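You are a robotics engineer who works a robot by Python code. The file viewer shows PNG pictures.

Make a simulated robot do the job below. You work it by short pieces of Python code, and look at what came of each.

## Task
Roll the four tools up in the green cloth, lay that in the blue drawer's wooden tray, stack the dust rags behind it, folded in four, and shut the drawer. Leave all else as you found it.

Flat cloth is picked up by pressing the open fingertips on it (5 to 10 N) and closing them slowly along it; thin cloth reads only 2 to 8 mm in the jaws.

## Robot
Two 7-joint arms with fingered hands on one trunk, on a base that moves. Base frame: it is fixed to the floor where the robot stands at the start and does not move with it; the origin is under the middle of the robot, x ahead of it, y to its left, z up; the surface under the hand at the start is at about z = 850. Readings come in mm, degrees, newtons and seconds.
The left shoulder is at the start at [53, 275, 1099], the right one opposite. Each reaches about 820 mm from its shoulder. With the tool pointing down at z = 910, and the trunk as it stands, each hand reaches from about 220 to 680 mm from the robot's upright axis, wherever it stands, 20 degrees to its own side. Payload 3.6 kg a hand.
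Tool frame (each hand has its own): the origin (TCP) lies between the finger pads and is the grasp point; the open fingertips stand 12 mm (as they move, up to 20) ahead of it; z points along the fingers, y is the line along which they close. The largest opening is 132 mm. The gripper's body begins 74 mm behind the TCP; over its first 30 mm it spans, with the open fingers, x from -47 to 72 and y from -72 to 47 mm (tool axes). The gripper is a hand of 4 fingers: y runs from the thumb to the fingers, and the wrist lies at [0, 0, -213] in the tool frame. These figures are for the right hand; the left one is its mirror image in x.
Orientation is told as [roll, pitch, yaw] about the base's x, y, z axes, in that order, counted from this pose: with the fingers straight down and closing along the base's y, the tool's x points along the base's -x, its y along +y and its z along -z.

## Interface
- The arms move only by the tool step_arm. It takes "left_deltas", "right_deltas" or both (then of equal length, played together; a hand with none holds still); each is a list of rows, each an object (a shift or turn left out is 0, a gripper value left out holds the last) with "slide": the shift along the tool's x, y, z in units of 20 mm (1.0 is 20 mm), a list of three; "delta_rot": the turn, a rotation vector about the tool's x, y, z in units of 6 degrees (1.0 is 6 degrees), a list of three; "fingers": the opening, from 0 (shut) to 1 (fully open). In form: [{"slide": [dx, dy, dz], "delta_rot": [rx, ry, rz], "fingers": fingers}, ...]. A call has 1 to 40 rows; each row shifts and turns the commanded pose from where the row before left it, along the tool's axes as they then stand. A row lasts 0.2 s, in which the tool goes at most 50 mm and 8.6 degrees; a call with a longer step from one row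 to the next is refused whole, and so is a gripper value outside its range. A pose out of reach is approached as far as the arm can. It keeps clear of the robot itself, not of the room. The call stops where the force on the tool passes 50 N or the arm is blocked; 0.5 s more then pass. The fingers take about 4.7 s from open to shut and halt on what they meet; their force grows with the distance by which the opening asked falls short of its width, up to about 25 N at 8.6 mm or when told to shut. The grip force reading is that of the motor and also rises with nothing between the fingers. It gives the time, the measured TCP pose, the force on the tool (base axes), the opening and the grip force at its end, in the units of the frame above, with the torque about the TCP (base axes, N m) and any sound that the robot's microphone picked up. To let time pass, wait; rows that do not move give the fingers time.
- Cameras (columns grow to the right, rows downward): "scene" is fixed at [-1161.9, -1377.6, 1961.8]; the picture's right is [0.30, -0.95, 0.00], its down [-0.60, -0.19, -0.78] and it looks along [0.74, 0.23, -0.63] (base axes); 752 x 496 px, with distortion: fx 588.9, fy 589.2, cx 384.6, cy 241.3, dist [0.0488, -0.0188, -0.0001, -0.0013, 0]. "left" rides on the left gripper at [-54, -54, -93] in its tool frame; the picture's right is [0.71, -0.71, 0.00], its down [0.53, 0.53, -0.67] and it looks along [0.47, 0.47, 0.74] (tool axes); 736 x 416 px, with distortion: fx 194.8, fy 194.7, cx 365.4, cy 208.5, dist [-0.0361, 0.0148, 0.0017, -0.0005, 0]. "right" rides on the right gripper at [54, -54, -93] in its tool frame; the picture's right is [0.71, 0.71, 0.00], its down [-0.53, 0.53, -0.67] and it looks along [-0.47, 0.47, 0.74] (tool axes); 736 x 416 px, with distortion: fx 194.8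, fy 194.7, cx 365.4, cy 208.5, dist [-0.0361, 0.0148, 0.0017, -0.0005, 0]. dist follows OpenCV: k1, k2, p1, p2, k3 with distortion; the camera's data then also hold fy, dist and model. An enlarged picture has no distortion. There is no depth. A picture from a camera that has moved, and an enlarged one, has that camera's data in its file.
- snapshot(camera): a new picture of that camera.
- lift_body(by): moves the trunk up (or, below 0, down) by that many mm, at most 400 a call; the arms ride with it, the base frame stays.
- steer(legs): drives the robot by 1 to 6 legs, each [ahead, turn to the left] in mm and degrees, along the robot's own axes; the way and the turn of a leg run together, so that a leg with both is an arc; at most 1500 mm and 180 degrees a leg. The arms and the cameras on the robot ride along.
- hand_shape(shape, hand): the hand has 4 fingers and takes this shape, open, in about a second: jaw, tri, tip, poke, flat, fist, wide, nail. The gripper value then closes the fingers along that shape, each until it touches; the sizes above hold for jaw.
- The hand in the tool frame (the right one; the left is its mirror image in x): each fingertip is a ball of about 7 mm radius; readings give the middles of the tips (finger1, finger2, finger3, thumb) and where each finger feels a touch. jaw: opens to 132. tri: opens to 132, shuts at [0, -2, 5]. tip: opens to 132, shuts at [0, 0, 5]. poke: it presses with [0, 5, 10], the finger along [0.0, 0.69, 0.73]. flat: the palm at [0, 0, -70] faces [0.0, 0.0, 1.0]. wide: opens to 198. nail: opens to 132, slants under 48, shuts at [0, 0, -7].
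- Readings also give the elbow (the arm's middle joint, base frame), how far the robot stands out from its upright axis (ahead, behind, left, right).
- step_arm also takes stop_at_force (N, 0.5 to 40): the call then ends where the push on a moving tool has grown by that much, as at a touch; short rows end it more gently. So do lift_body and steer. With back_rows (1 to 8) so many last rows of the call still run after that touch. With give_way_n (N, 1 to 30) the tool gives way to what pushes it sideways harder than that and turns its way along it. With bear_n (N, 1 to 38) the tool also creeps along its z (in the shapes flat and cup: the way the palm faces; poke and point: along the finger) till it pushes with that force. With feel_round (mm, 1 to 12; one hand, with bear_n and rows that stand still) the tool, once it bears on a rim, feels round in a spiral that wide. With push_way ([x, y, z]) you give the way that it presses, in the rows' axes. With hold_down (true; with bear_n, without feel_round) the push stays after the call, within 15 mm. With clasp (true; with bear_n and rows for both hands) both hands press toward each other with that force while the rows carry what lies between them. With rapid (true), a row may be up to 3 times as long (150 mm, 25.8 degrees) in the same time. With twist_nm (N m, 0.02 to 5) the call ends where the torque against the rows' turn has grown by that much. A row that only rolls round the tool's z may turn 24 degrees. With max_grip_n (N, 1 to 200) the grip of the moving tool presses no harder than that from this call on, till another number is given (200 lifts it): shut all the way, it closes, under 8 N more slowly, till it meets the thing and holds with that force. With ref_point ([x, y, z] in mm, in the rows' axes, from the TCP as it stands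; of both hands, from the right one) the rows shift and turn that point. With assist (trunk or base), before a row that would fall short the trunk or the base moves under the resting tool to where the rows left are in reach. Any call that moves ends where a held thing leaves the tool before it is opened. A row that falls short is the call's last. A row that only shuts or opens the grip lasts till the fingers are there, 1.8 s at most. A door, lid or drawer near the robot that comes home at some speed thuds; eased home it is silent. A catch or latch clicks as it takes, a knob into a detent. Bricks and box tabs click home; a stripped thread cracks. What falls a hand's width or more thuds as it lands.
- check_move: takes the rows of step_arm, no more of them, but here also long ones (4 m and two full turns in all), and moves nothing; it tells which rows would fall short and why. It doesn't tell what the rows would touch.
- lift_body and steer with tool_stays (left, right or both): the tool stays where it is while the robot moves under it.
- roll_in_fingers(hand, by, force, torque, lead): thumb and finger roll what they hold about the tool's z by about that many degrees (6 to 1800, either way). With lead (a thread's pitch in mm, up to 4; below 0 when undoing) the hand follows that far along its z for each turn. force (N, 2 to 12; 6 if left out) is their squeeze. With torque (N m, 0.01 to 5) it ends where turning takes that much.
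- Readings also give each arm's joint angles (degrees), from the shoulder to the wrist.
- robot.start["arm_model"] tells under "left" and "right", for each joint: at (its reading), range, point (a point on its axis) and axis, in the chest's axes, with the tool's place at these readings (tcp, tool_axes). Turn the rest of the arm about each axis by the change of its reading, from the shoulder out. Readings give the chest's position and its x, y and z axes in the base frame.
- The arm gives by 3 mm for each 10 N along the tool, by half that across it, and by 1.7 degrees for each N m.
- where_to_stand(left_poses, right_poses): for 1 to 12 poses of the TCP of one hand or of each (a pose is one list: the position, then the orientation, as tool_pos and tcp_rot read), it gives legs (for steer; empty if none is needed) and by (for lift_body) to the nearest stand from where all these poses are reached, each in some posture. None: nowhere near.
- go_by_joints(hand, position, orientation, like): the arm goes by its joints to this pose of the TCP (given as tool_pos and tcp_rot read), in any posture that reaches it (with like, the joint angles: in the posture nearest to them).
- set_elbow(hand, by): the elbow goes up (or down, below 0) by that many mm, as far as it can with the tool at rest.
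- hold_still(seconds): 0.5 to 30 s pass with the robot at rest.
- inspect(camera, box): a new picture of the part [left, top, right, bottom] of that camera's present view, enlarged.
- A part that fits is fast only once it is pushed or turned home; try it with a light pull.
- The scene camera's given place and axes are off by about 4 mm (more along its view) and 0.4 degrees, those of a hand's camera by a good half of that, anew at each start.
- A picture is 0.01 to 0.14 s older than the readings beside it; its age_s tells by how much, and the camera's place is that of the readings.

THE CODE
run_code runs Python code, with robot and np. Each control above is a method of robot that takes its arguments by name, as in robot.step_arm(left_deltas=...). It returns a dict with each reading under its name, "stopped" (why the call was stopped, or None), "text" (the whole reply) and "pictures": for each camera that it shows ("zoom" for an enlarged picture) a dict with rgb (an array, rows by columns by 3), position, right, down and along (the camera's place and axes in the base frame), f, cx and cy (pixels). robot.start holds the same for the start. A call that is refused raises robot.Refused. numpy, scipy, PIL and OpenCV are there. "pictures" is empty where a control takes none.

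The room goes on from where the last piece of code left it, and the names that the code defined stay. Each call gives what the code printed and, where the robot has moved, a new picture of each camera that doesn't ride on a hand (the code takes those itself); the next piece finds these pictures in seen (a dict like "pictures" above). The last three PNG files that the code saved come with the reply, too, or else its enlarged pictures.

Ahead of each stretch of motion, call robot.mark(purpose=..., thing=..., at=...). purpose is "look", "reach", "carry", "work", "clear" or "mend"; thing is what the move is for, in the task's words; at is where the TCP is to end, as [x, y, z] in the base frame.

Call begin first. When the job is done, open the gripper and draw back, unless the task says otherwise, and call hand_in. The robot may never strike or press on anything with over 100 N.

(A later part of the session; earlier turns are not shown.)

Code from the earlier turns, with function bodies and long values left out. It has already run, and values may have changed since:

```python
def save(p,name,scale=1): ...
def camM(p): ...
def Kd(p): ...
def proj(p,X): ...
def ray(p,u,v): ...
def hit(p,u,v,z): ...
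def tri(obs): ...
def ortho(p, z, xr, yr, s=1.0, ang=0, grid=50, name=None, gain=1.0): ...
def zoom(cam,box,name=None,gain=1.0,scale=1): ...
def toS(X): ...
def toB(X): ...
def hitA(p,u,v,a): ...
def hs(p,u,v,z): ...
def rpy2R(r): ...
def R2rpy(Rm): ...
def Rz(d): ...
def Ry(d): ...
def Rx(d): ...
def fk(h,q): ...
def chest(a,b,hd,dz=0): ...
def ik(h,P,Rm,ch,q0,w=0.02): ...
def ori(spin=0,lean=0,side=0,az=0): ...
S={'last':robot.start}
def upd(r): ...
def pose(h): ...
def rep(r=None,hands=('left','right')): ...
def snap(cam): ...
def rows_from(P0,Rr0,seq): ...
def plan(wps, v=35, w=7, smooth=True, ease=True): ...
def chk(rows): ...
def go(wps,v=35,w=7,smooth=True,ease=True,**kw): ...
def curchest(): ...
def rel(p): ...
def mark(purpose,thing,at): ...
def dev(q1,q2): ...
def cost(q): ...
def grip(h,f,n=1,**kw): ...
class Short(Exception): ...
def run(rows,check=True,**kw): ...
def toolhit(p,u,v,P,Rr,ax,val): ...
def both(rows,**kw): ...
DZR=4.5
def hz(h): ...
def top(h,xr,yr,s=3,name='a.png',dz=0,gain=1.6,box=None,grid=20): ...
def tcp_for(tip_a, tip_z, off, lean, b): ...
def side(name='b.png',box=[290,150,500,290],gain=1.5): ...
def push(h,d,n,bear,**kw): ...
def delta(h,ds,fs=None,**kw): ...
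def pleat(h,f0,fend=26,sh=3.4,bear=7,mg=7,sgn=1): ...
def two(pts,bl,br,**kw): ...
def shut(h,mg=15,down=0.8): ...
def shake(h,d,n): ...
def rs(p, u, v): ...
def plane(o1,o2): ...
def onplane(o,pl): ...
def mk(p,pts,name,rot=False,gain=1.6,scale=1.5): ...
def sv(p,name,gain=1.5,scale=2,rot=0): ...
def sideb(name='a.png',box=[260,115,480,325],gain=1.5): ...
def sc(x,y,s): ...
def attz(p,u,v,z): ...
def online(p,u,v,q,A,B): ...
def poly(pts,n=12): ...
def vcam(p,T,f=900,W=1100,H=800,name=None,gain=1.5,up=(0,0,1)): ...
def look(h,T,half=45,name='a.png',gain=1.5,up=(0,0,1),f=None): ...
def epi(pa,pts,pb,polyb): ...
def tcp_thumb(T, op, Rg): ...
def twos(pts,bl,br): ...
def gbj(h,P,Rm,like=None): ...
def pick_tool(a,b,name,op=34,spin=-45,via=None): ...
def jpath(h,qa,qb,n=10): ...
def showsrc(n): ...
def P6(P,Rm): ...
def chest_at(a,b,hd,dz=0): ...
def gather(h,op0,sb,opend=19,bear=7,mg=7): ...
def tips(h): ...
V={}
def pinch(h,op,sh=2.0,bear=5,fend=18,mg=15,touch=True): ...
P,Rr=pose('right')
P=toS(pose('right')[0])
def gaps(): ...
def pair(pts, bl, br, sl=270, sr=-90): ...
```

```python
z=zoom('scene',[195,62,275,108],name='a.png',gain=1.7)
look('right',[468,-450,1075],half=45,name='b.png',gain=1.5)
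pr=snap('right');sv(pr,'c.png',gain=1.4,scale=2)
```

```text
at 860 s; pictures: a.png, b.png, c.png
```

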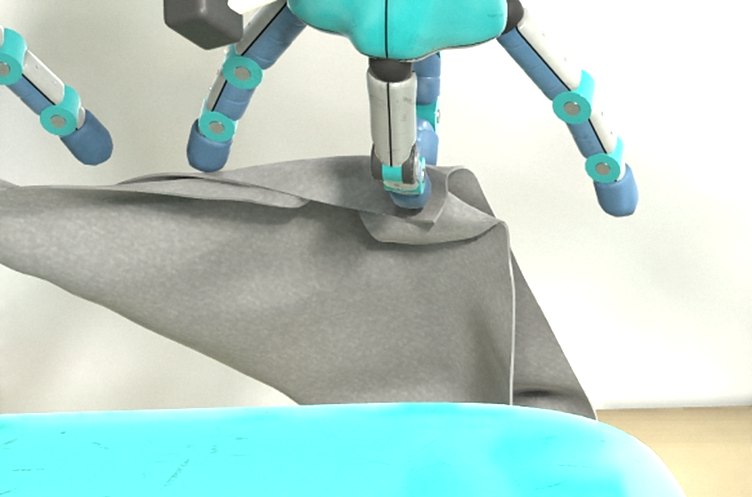

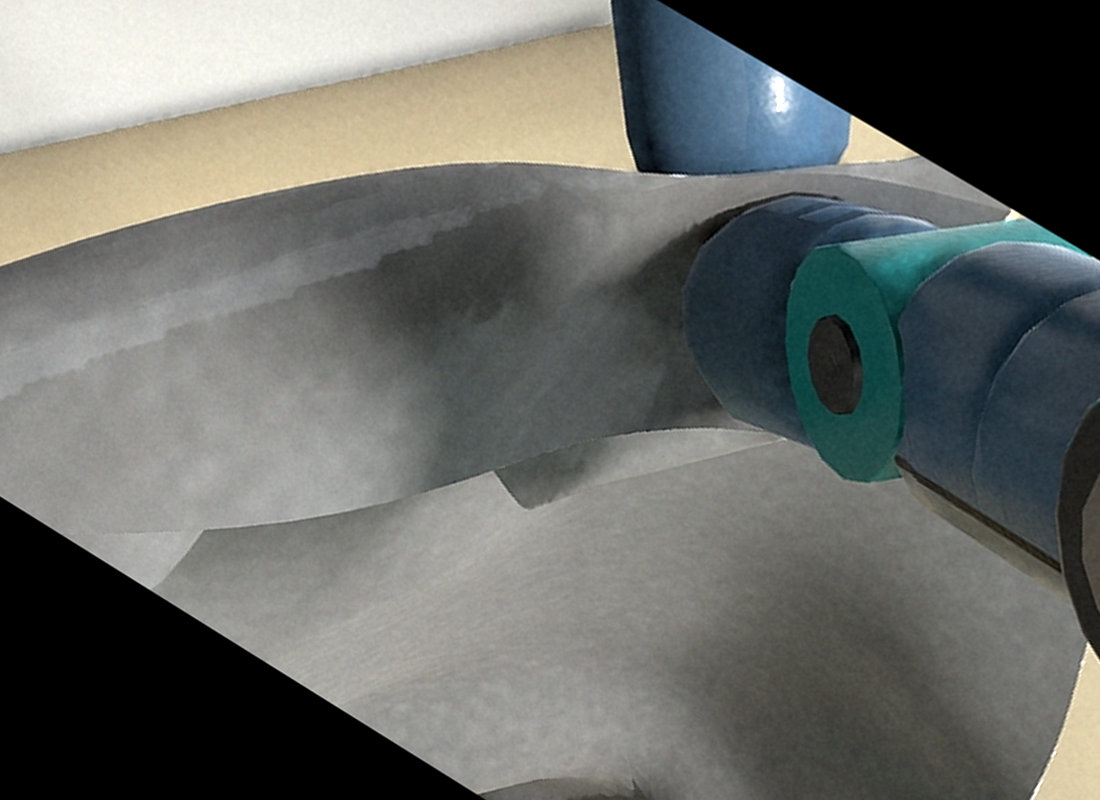

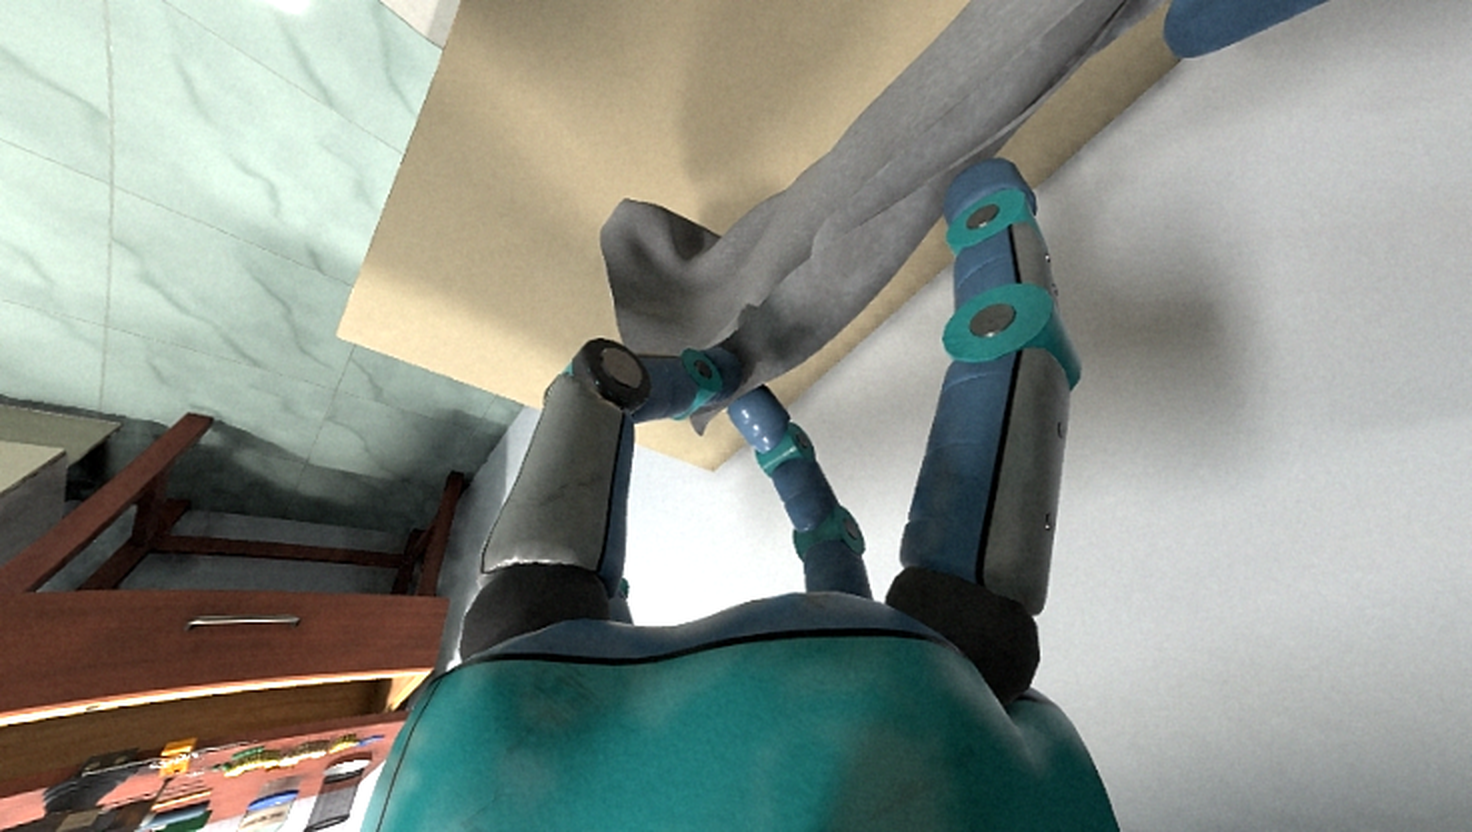

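```python
mark('mend','grey dust rag',[480,-290,1170])
r=go({'right':[([470,-468,1089],None,30),([470,-472,1092],None,44)]},v=2,ease=False)
r=go({'left':[([478,-280,1130],ori(240,25,0),None),([500,-300,1175],ori(205,42,14),None)],
      'right':[([455,-520,1085],ori(-60,18,20),44),([440,-550,1010],ori(-10,20,45),44)]},v=25,w=9)
rep();gaps()
z=zoom('scene',[150,20,280,112],name='a.png',gain=1.5)
V['r']=look('right',[500,-310,985],half=90,name='b.png',gain=1.5)
pl=snap('left');sv(pl,'c.png',gain=1.5,scale=2)
```

```text
t 865.3 stopped None
left [ 499.3 -300.6 1175. ] rpyS [   4.4   43.8 -158.8] F [ 1.9 -0.5  0. ] w 12.6 g 14.9 q [ 124   46  -74  102   82 -100    8] elb [ 303.  -57. 1288.]
right [ 439.  -550.6 1010.4] rpyS [ 47.8  -6.7 -21.4] F [-1.4  0.7  3. ] w 45.4 g 0.1 q [ 63  76 -40 131  92 -53   1] elb [ 246. -948. 1095.]
base [  14.4 -408.3] 1.2 chest z 1077.2
gaps [12.9, 57.2]
at 867 s; pictures: scene, a.png, b.png, c.png
```

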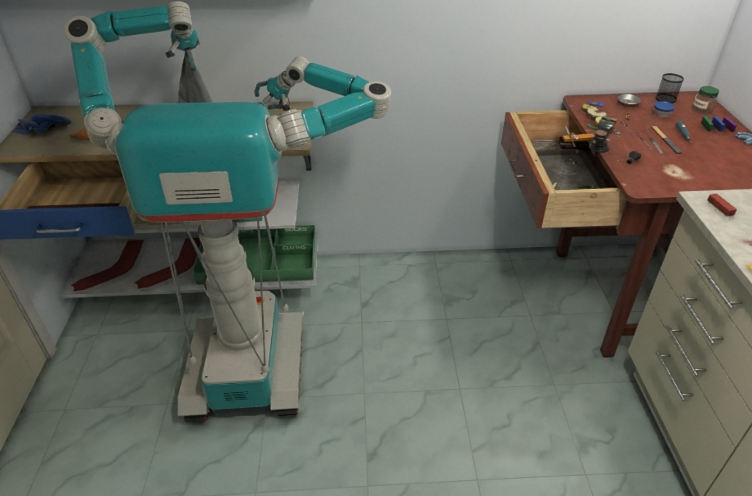

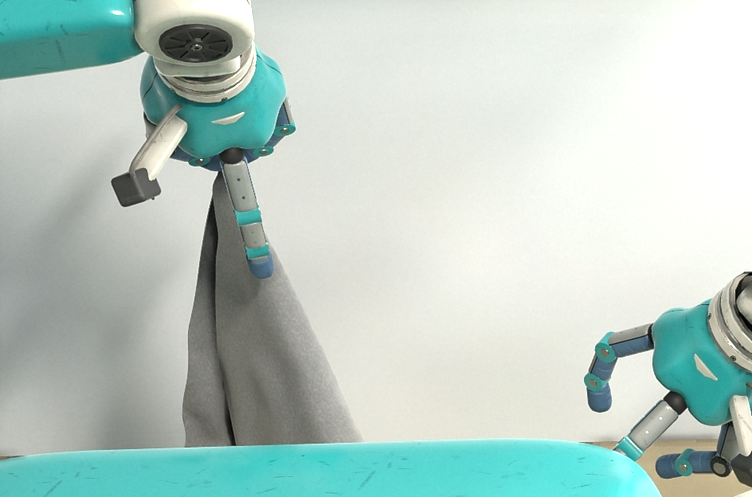

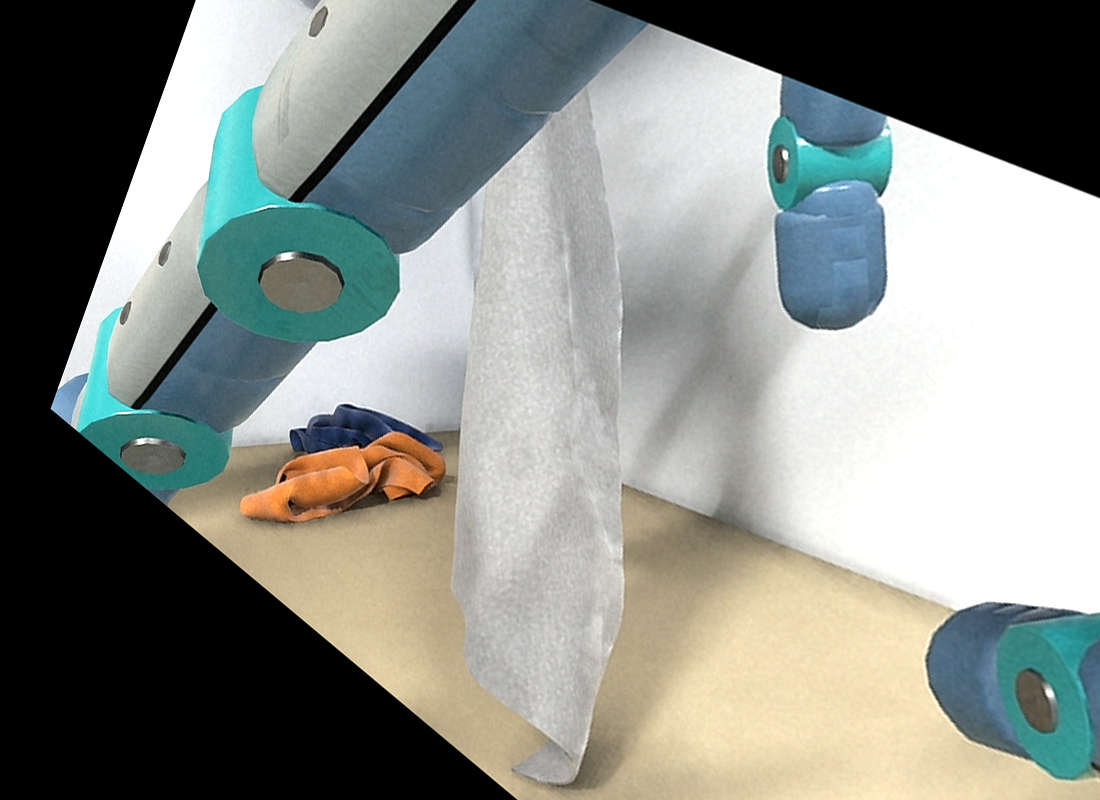

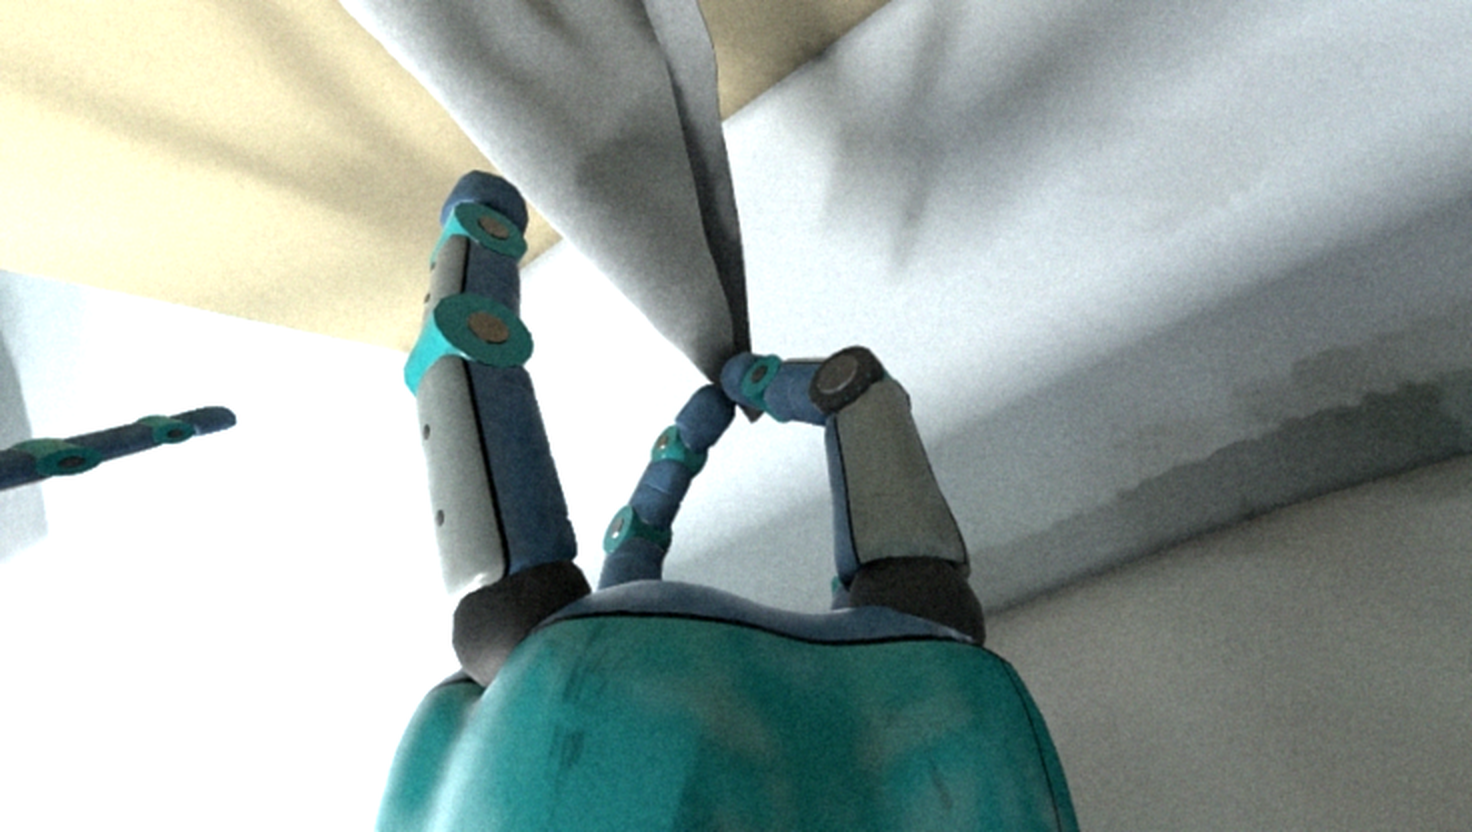

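```python
V['r']=look('right',[495,-310,915],half=45,name='a.png',gain=1.5)
V['s']=zoom('scene',[160,55,235,105],name='b.png',gain=1.7)
V['l']=look('left',[490,-290,1090],half=110,name='c.png',gain=1.5)
for uv in [(515,770),(453,590),(468,670)]: pass
```

```text
at 867 s; pictures: a.png, b.png, c.png
```

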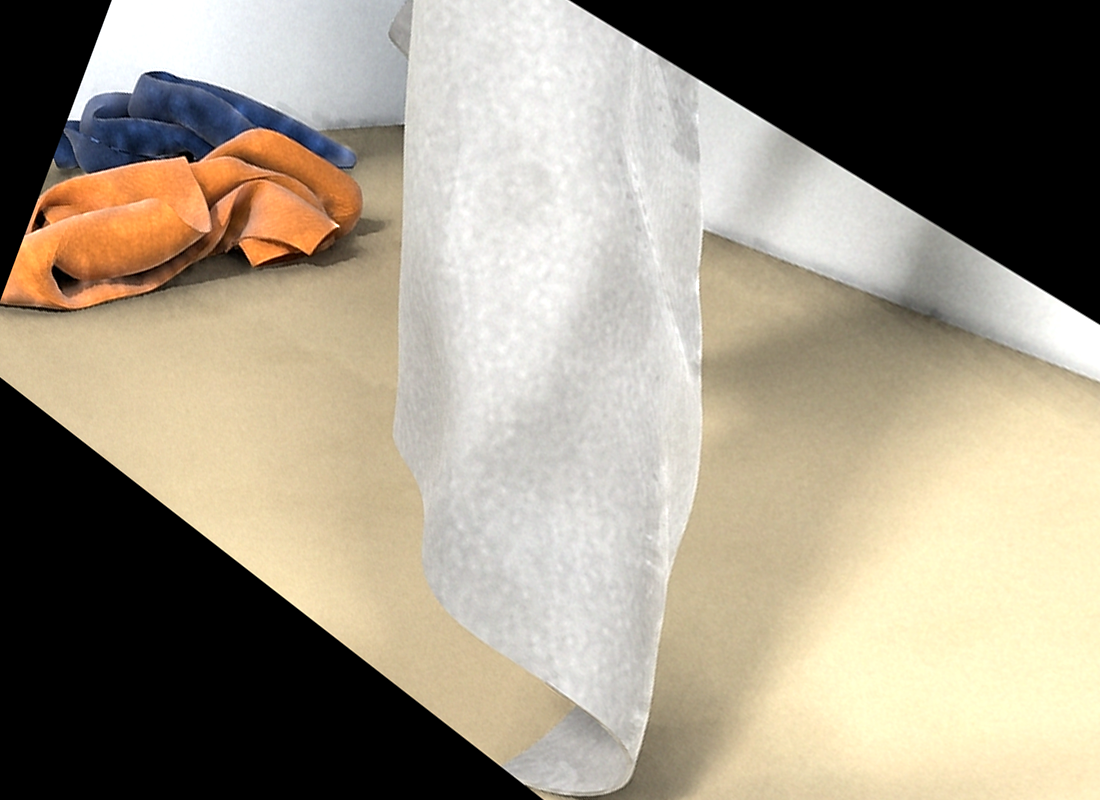

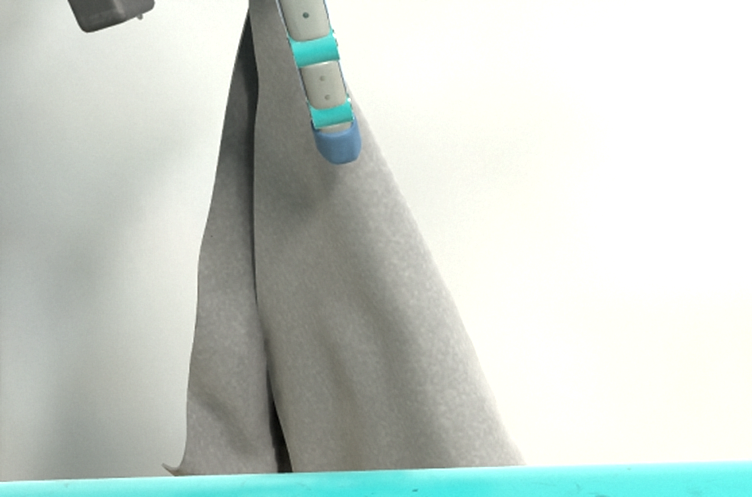

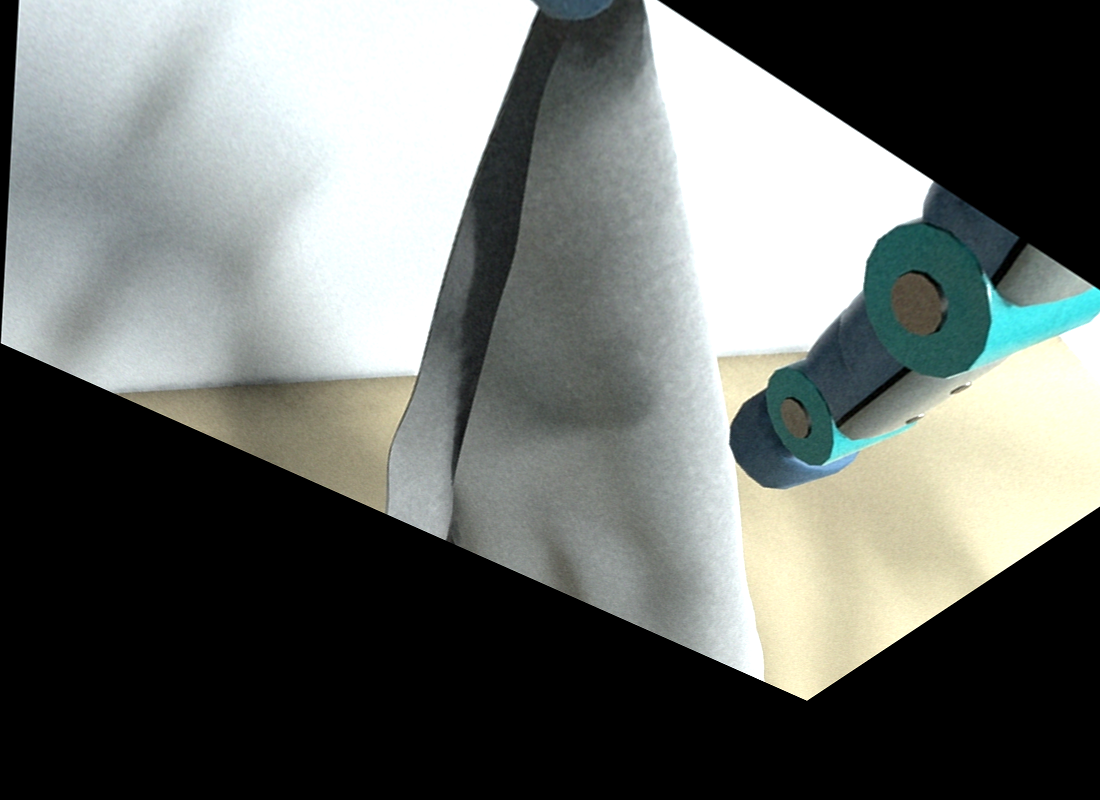

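```python
A=toS(pose('left')[0])
X,e=tri([(V['r'],389,37),(V['s'],163,465)]);print('curl',toS(X).round(),e,np.linalg.norm(toS(X)-A))
def rayp(p,uv,ts):
    c,d=ray(p,*uv);c=toS(c);d=toS(d);return [(c+d*t).round().tolist() for t in ts]
for uv in [(395,437),(422,490),(428,585),(505,765)]:
    print(uv,rayp(V['r'],uv,(310,340,370,400)))
for uv in [(290,468),(255,280),(190,450),(525,463)]:
    print('scene',uv,[hitA(V['s'],*uv,a).round().tolist() for a in (460,490,520)])
print(hs(V['r'],505,765,853))
```

```text
curl [ 492. -219.  980.] [2.632456505234579, 2.6324565052344298] 211.38195460220726
(395, 437) [[446.0, -351.0, 927.0], [455.0, -324.0, 917.0], [464.0, -298.0, 907.0], [474.0, -271.0, 897.0]]
(422, 490) [[449.0, -356.0, 918.0], [459.0, -329.0, 907.0], [468.0, -303.0, 896.0], [478.0, -277.0, 886.0]]
(428, 585) [[447.0, -362.0, 902.0], [457.0, -336.0, 890.0], [466.0, -310.0, 878.0], [476.0, -285.0, 866.0]]
(505, 765) [[454.0, -380.0, 874.0], [464.0, -356.0, 859.0], [475.0, -332.0, 844.0], [485.0, -308.0, 829.0]]
scene (290, 468) [[460.0, -275.0, 990.0], [490.0, -266.0, 976.0], [520.0, -257.0, 961.0]]
scene (255, 280) [[460.0, -277.0, 1063.0], [490.0, -268.0, 1050.0], [520.0, -259.0, 1037.0]]
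scene (190, 450) [[460.0, -240.0, 998.0], [490.0, -230.0, 984.0], [520.0, -221.0, 970.0]]
scene (525, 463) [[460.0, -360.0, 990.0], [490.0, -352.0, 976.0], [520.0, -345.0, 961.0]]
[ 468.5 -346.5  853. ]
at 867 s; pictures: none, as the robot has not moved
```

```python
mark('mend','grey dust rag',[490,-340,1205])
r=go({'left':[([490,-310,1190],ori(250,38,-15),None),([490,-330,1200],ori(295,28,-42),None),([492,-340,1207],ori(335,14,-58),None)],
      'right':[([445,-575,1005],ori(-15,15,52),44),([450,-590,1000],ori(-20,12,58),44),([455,-595,1000],ori(-25,10,62),44)]},v=25,w=8)
r=upd(robot.hold_still(seconds=1.0))
rep();gaps()
V['s']=zoom('scene',[150,10,280,112],name='a.png',gain=1.5)
V['r']=look('right',[490,-360,1000],half=100,name='b.png',gain=1.5)
pl=snap('left');sv(pl,'c.png',gain=1.5,scale=2)
```

```text
t 873.7 stopped None
left [ 492.7 -339.5 1207.1] rpyS [-54.3 -28.2  -2.5] F [ 1.9 -0.4  0.4] w 12.6 g 15.3 q [ 95  61 -48  98 118 -58 136] elb [ 304.   51. 1180.]
right [ 456.  -595.1  999.3] rpyS [ 60.9  17.2 -20.7] F [-1.8  1.2  2.4] w 45.4 g 0.1 q [ 42  77 -29 117 125 -49 -23] elb [ 204. -969. 1048.]
base [  14.4 -408.3] 1.2 chest z 1078.0
gaps [12.9, 57.2]
at 875 s; pictures: scene, a.png, b.png, c.png
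```

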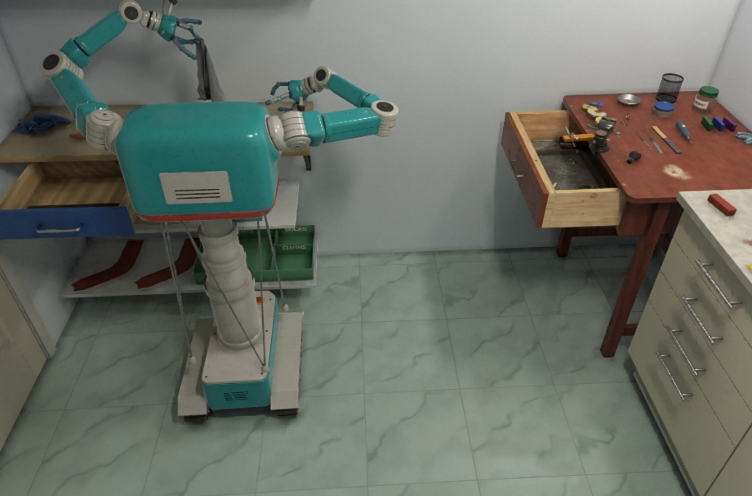

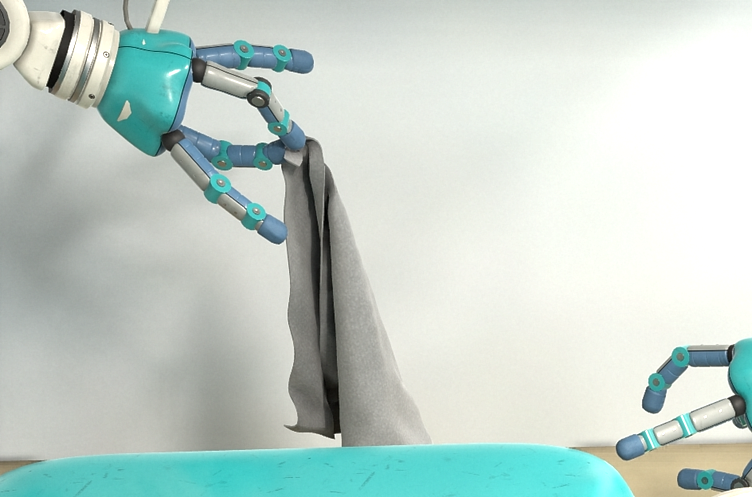

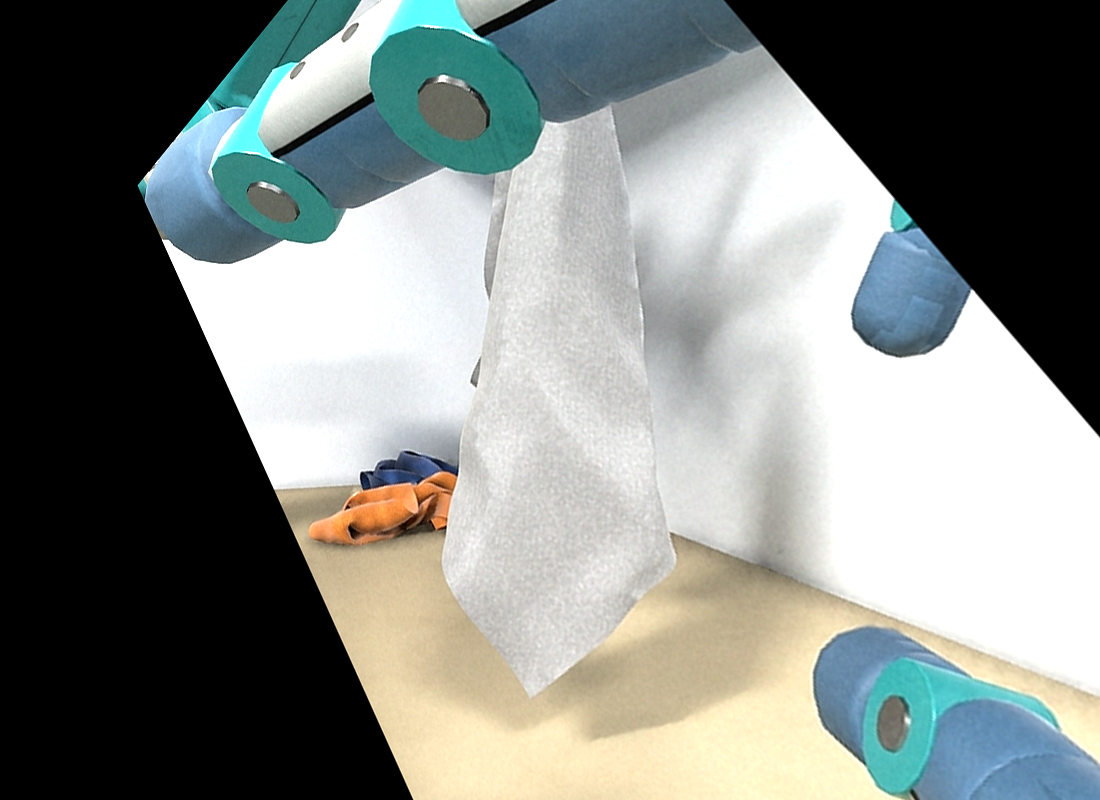

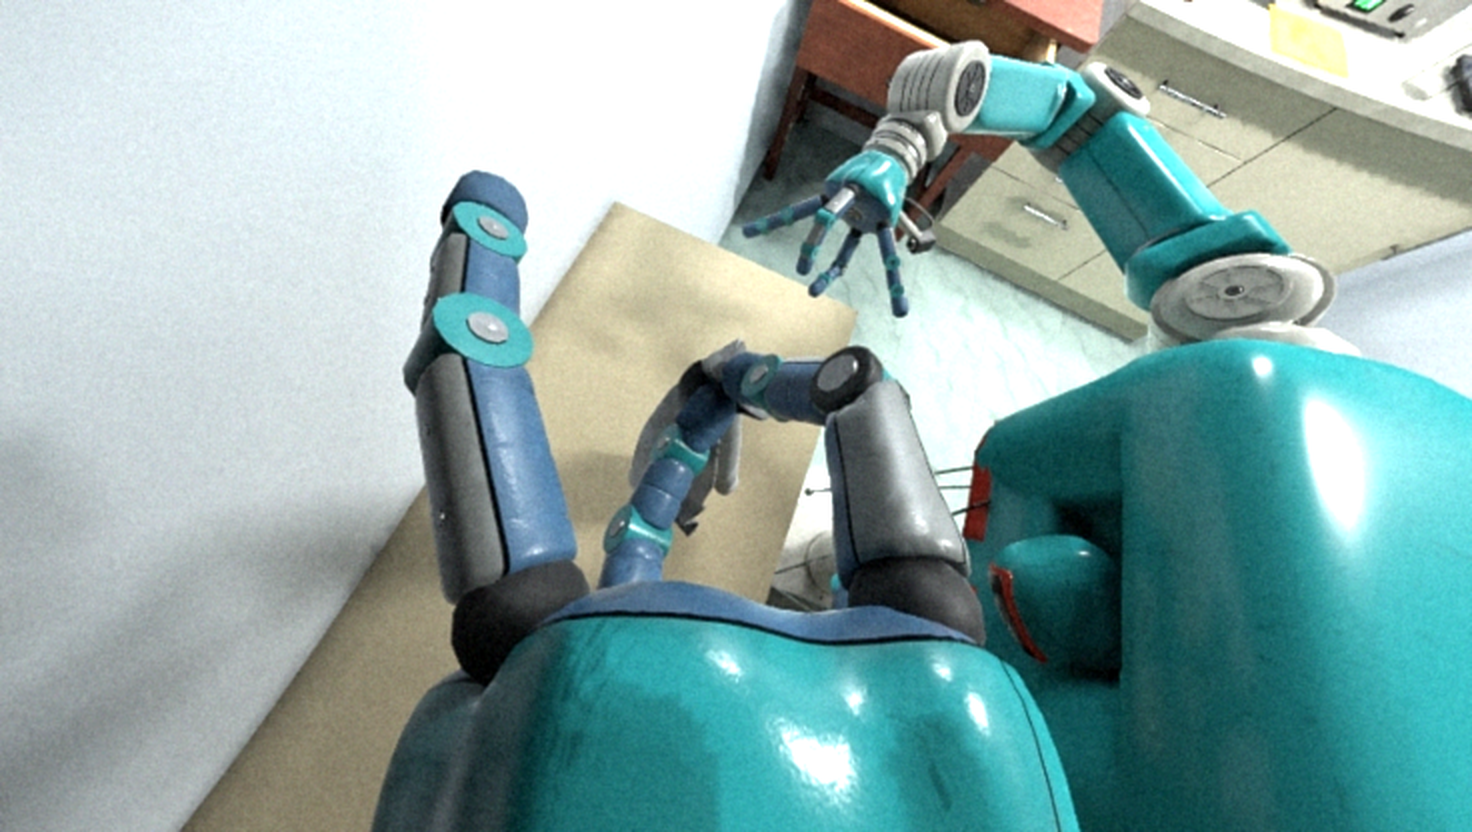

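```python
mark('mend','grey dust rag',[630,-275,915])
r=go({'left':[([450,-395,1205],ori(335,12,-58),None),([425,-425,1185],ori(333,10,-58),None),([450,-408,1135],ori(330,8,-58),None),([520,-355,1040],ori(325,6,-56),None),([590,-303,960],ori(320,4,-54),None),([630,-275,918],ori(315,4,-52),None)],
      'right':[([450,-610,1005],ori(-20,10,55),44),([445,-620,1010],ori(-15,10,48),44),([440,-610,1010],ori(-8,8,40),40),([432,-570,1005],ori(0,6,28),40),([425,-510,995],ori(8,4,16),36),([420,-450,975],ori(15,2,6),36)]},v=[24,22,26,30,30,24],w=8)
rep();gaps()
top('right',(340,680),(-540,-200),s=3,name='a.png',dz=4,gain=1.5)
V['r']=look('right',[470,-350,858],half=60,name='b.png',gain=1.5)
```

```text
t 879.4 stopped None
left [ 630.1 -274.1  918.3] rpyS [-40.3 -35.7 -29.5] F [ 2.  -0.1  0.4] w 12.6 g 14.0 q [ 72  40 -51  58 118 -70  67] elb [ 344.   -6. 1033.]
right [ 419.  -449.6  975.9] rpyS [ 5.6 -3.3 14.7] F [-0.6  0.7  1. ] w 34.9 g 0.1 q [ 92  38 -61 106  97 -94 -16] elb [ 378. -754. 1131.]
base [  14.4 -408.3] 1.2 chest z 1077.8
gaps [12.9, 49.6]
at 879 s; pictures: scene, a.png, b.png
```

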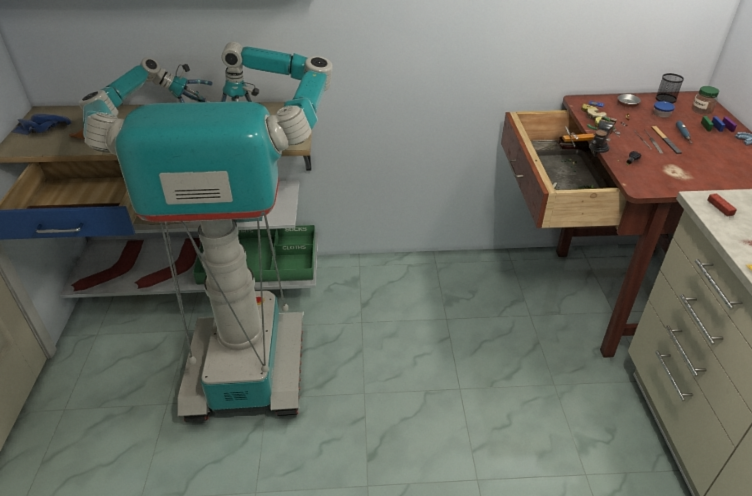

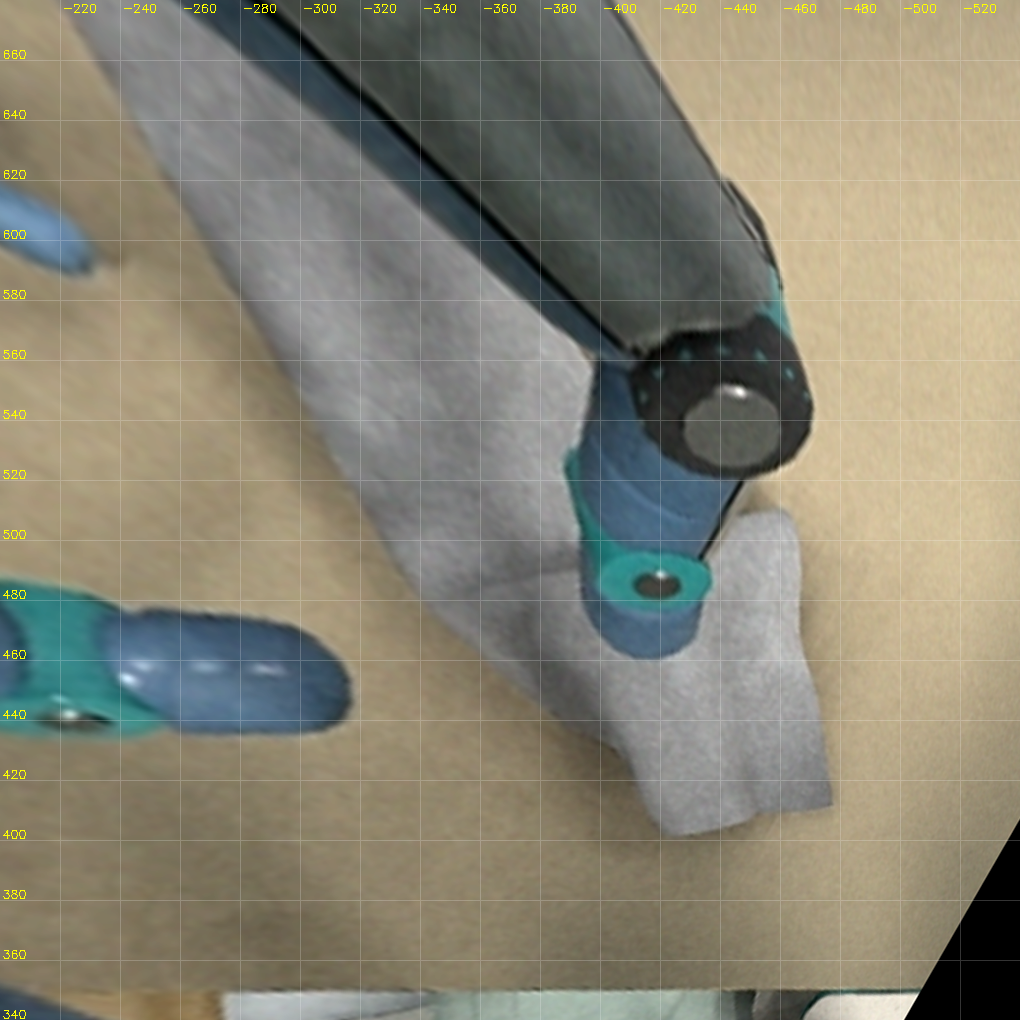

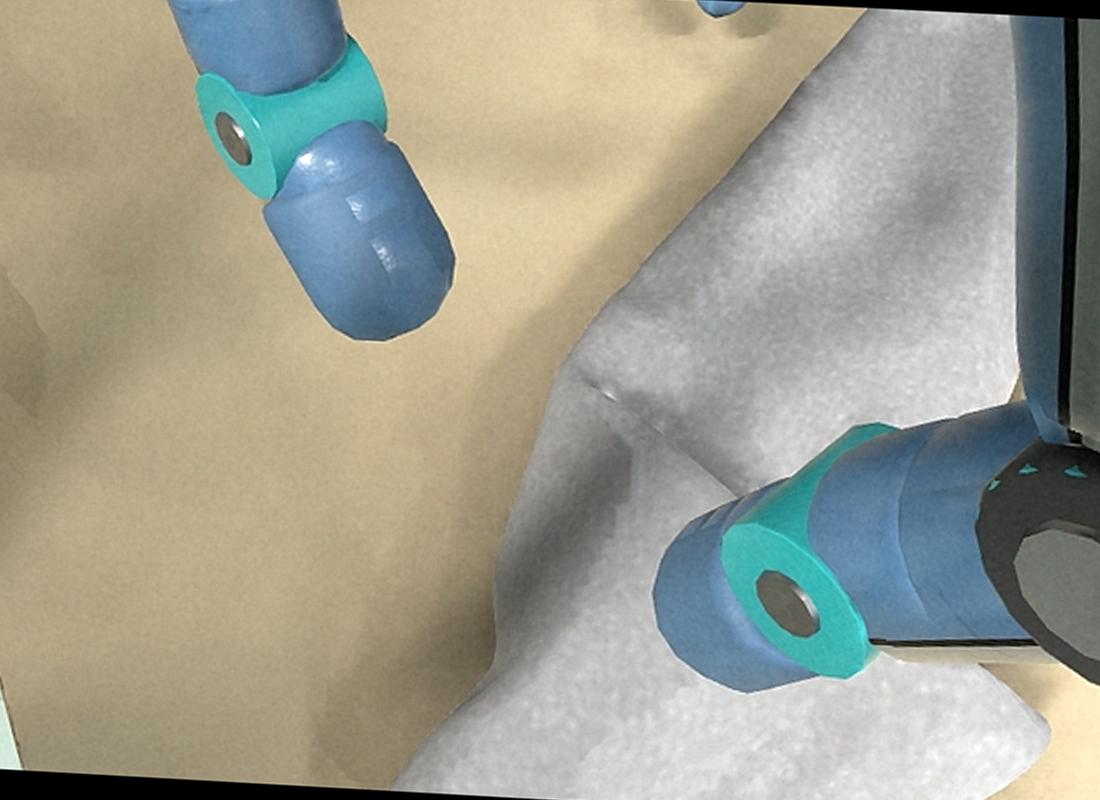

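```python
top('left',(340,680),(-540,-200),s=3,name='a.png',dz=4,gain=1.5)
V['l']=look('left',[490,-350,858],half=55,name='b.png',gain=1.5)
pl=snap('left');sv(pl,'c.png',gain=1.5,scale=2)
```

```text
at 879 s; pictures: a.png, b.png, c.png
```

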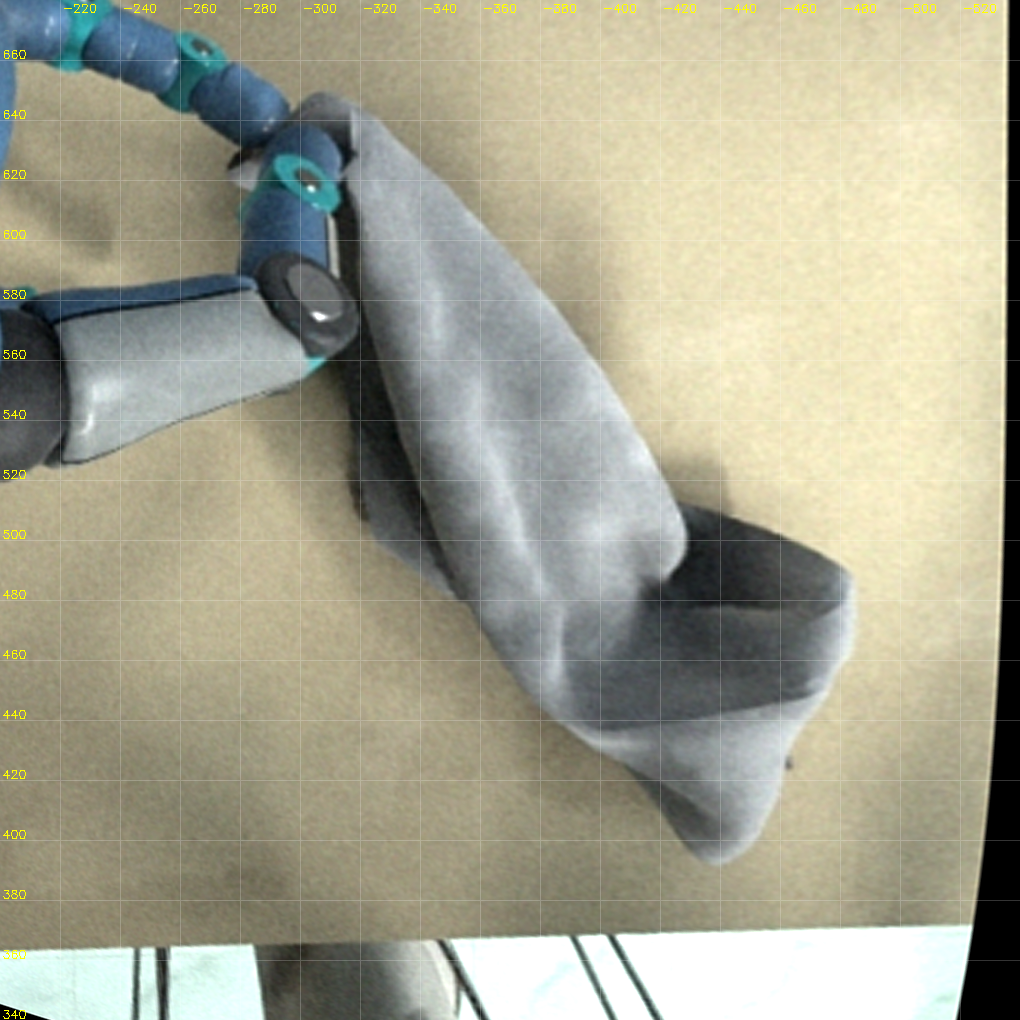

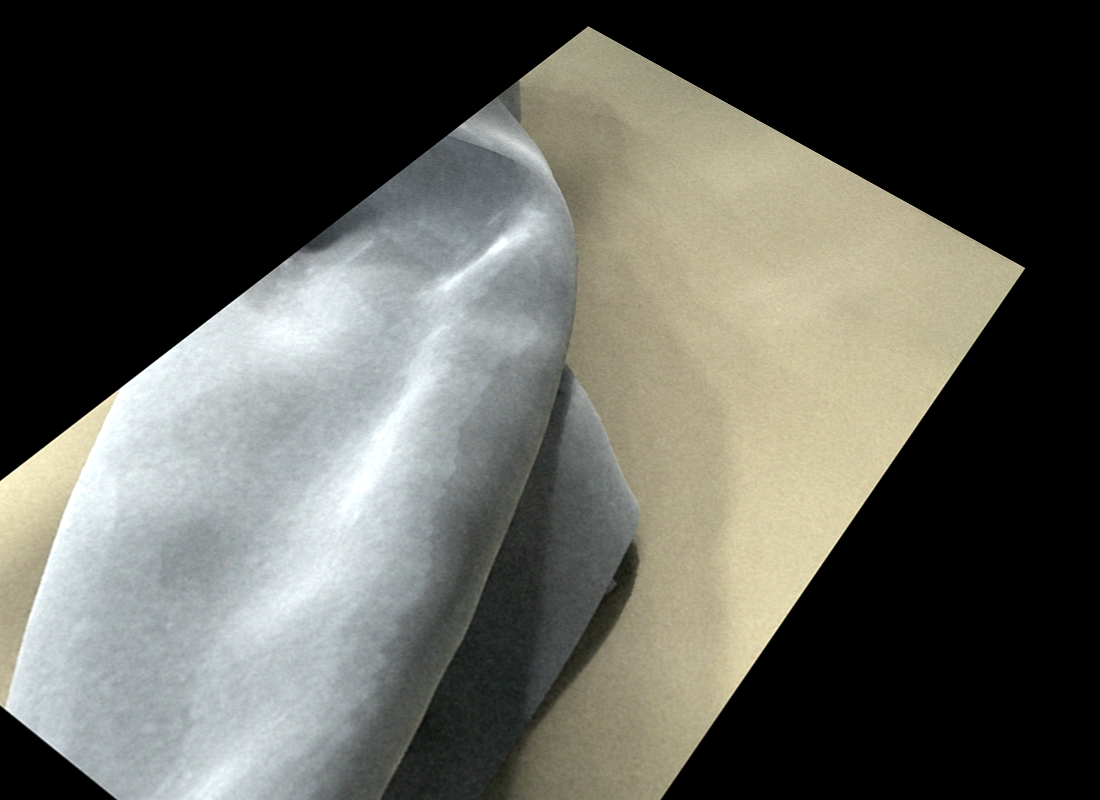

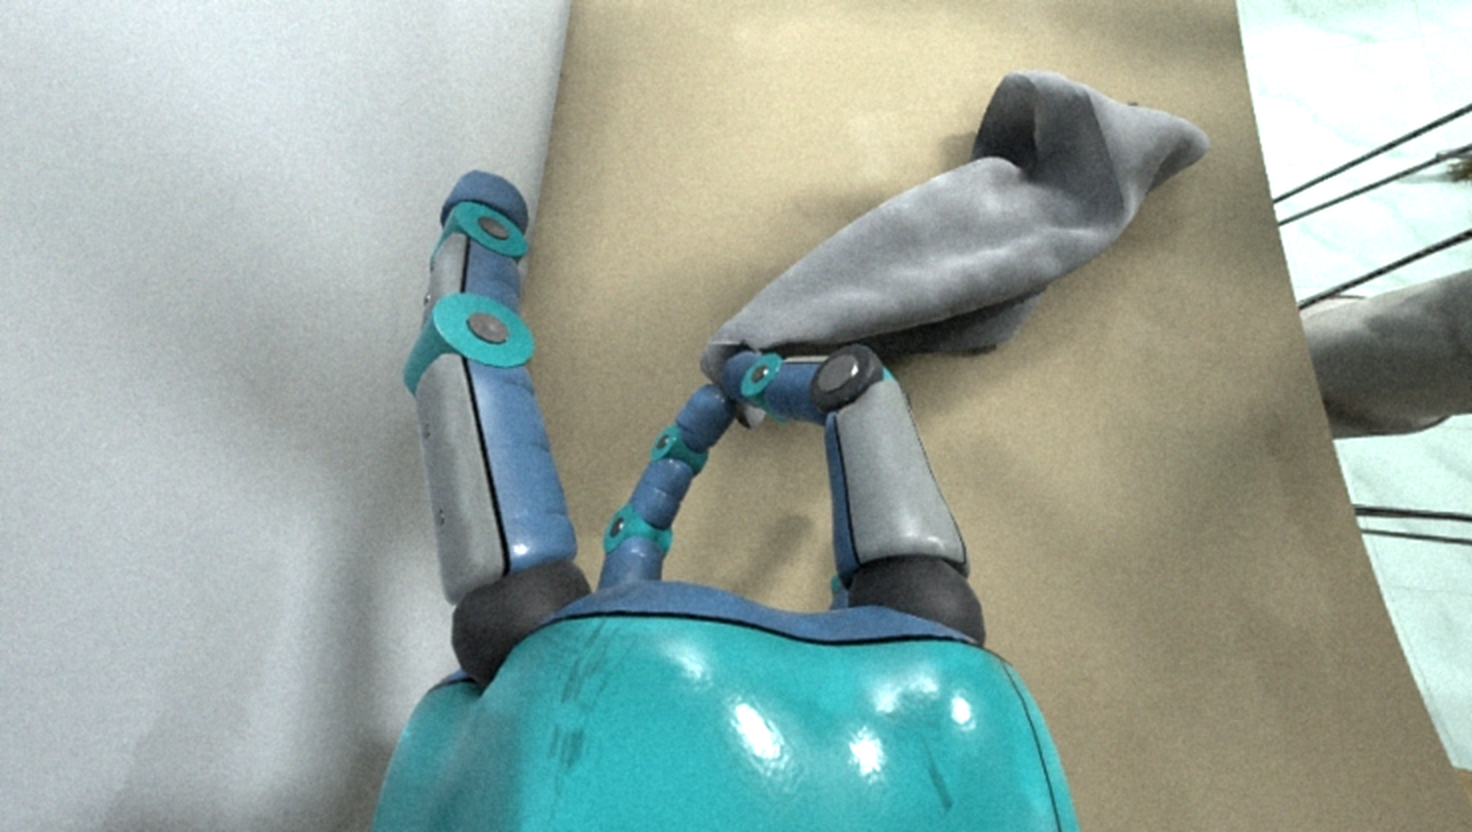

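```python
mark('mend','grey dust rag edge',[515,-328,864])
wp={'right':[([470,-385,945],ori(-35,4,4),32),([512,-330,905],ori(-78,5,2),32)]}
print(robot.check_move(**plan({'right':wp['right']+[([512,-328,863],ori(-78,4,1),32),([522,-326,863],ori(-78,4,1),32)]},v=22))['text'][:300])
r=go(wp,v=22,w=9)
rep()
top('right',(440,600),(-420,-260),s=6,name='a.png',dz=3,gain=1.6)
V['r']=look('right',[505,-335,858],half=50,name='b.png',gain=1.6)
P,Rr=pose('right');print([toS(P+Rr@np.array(t)).round(1) for t in S['last']['right_fingertips']])
P,Rr=pose('left');print([toS(P+Rr@np.array(t)).round(1) for t in S['last']['left_fingertips']])
```

```text
every row is in reach
right fingertips at the last pose, as now bent (base frame): [[553.0, -45.0, 869.0], [624.0, -110.0, 860.0], [652.0, -199.0, 867.0], [583.0, -137.0, 856.0]]
t 882.3 stopped None
left [ 630.1 -274.2  918.3] rpyS [-40.3 -35.7 -29.5] F [ 2.  -0.5  0.6] w 12.6 g 14.9 q [ 72  40 -51  57 118 -70  66] elb [ 343.   -7. 1035.]
right [ 512.  -330.4  905.1] rpyS [  5.2   0.7 -77.8] F [-0.4  0.5  1.4] w 32.0 g 0.1 q [ 96  10 -70  62  85 -89  60] elb [ 376. -602. 1107.]
base [  14.4 -408.3] 1.2 chest z 1081.5
[array([ 492.1, -240.5,  912.2]), array([ 535.1, -325.3,  902.3]), array([ 531.4, -424.5,  912.3]), array([ 490. , -334.6,  897.2])]
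[array([ 683.1, -307.8,  960.4]), array([ 633.2, -272.1,  915. ]), array([ 576.2, -246.9,  871.3]), array([ 625. , -280.3,  920.9])]
at 882 s; pictures: scene, a.png, b.png
```

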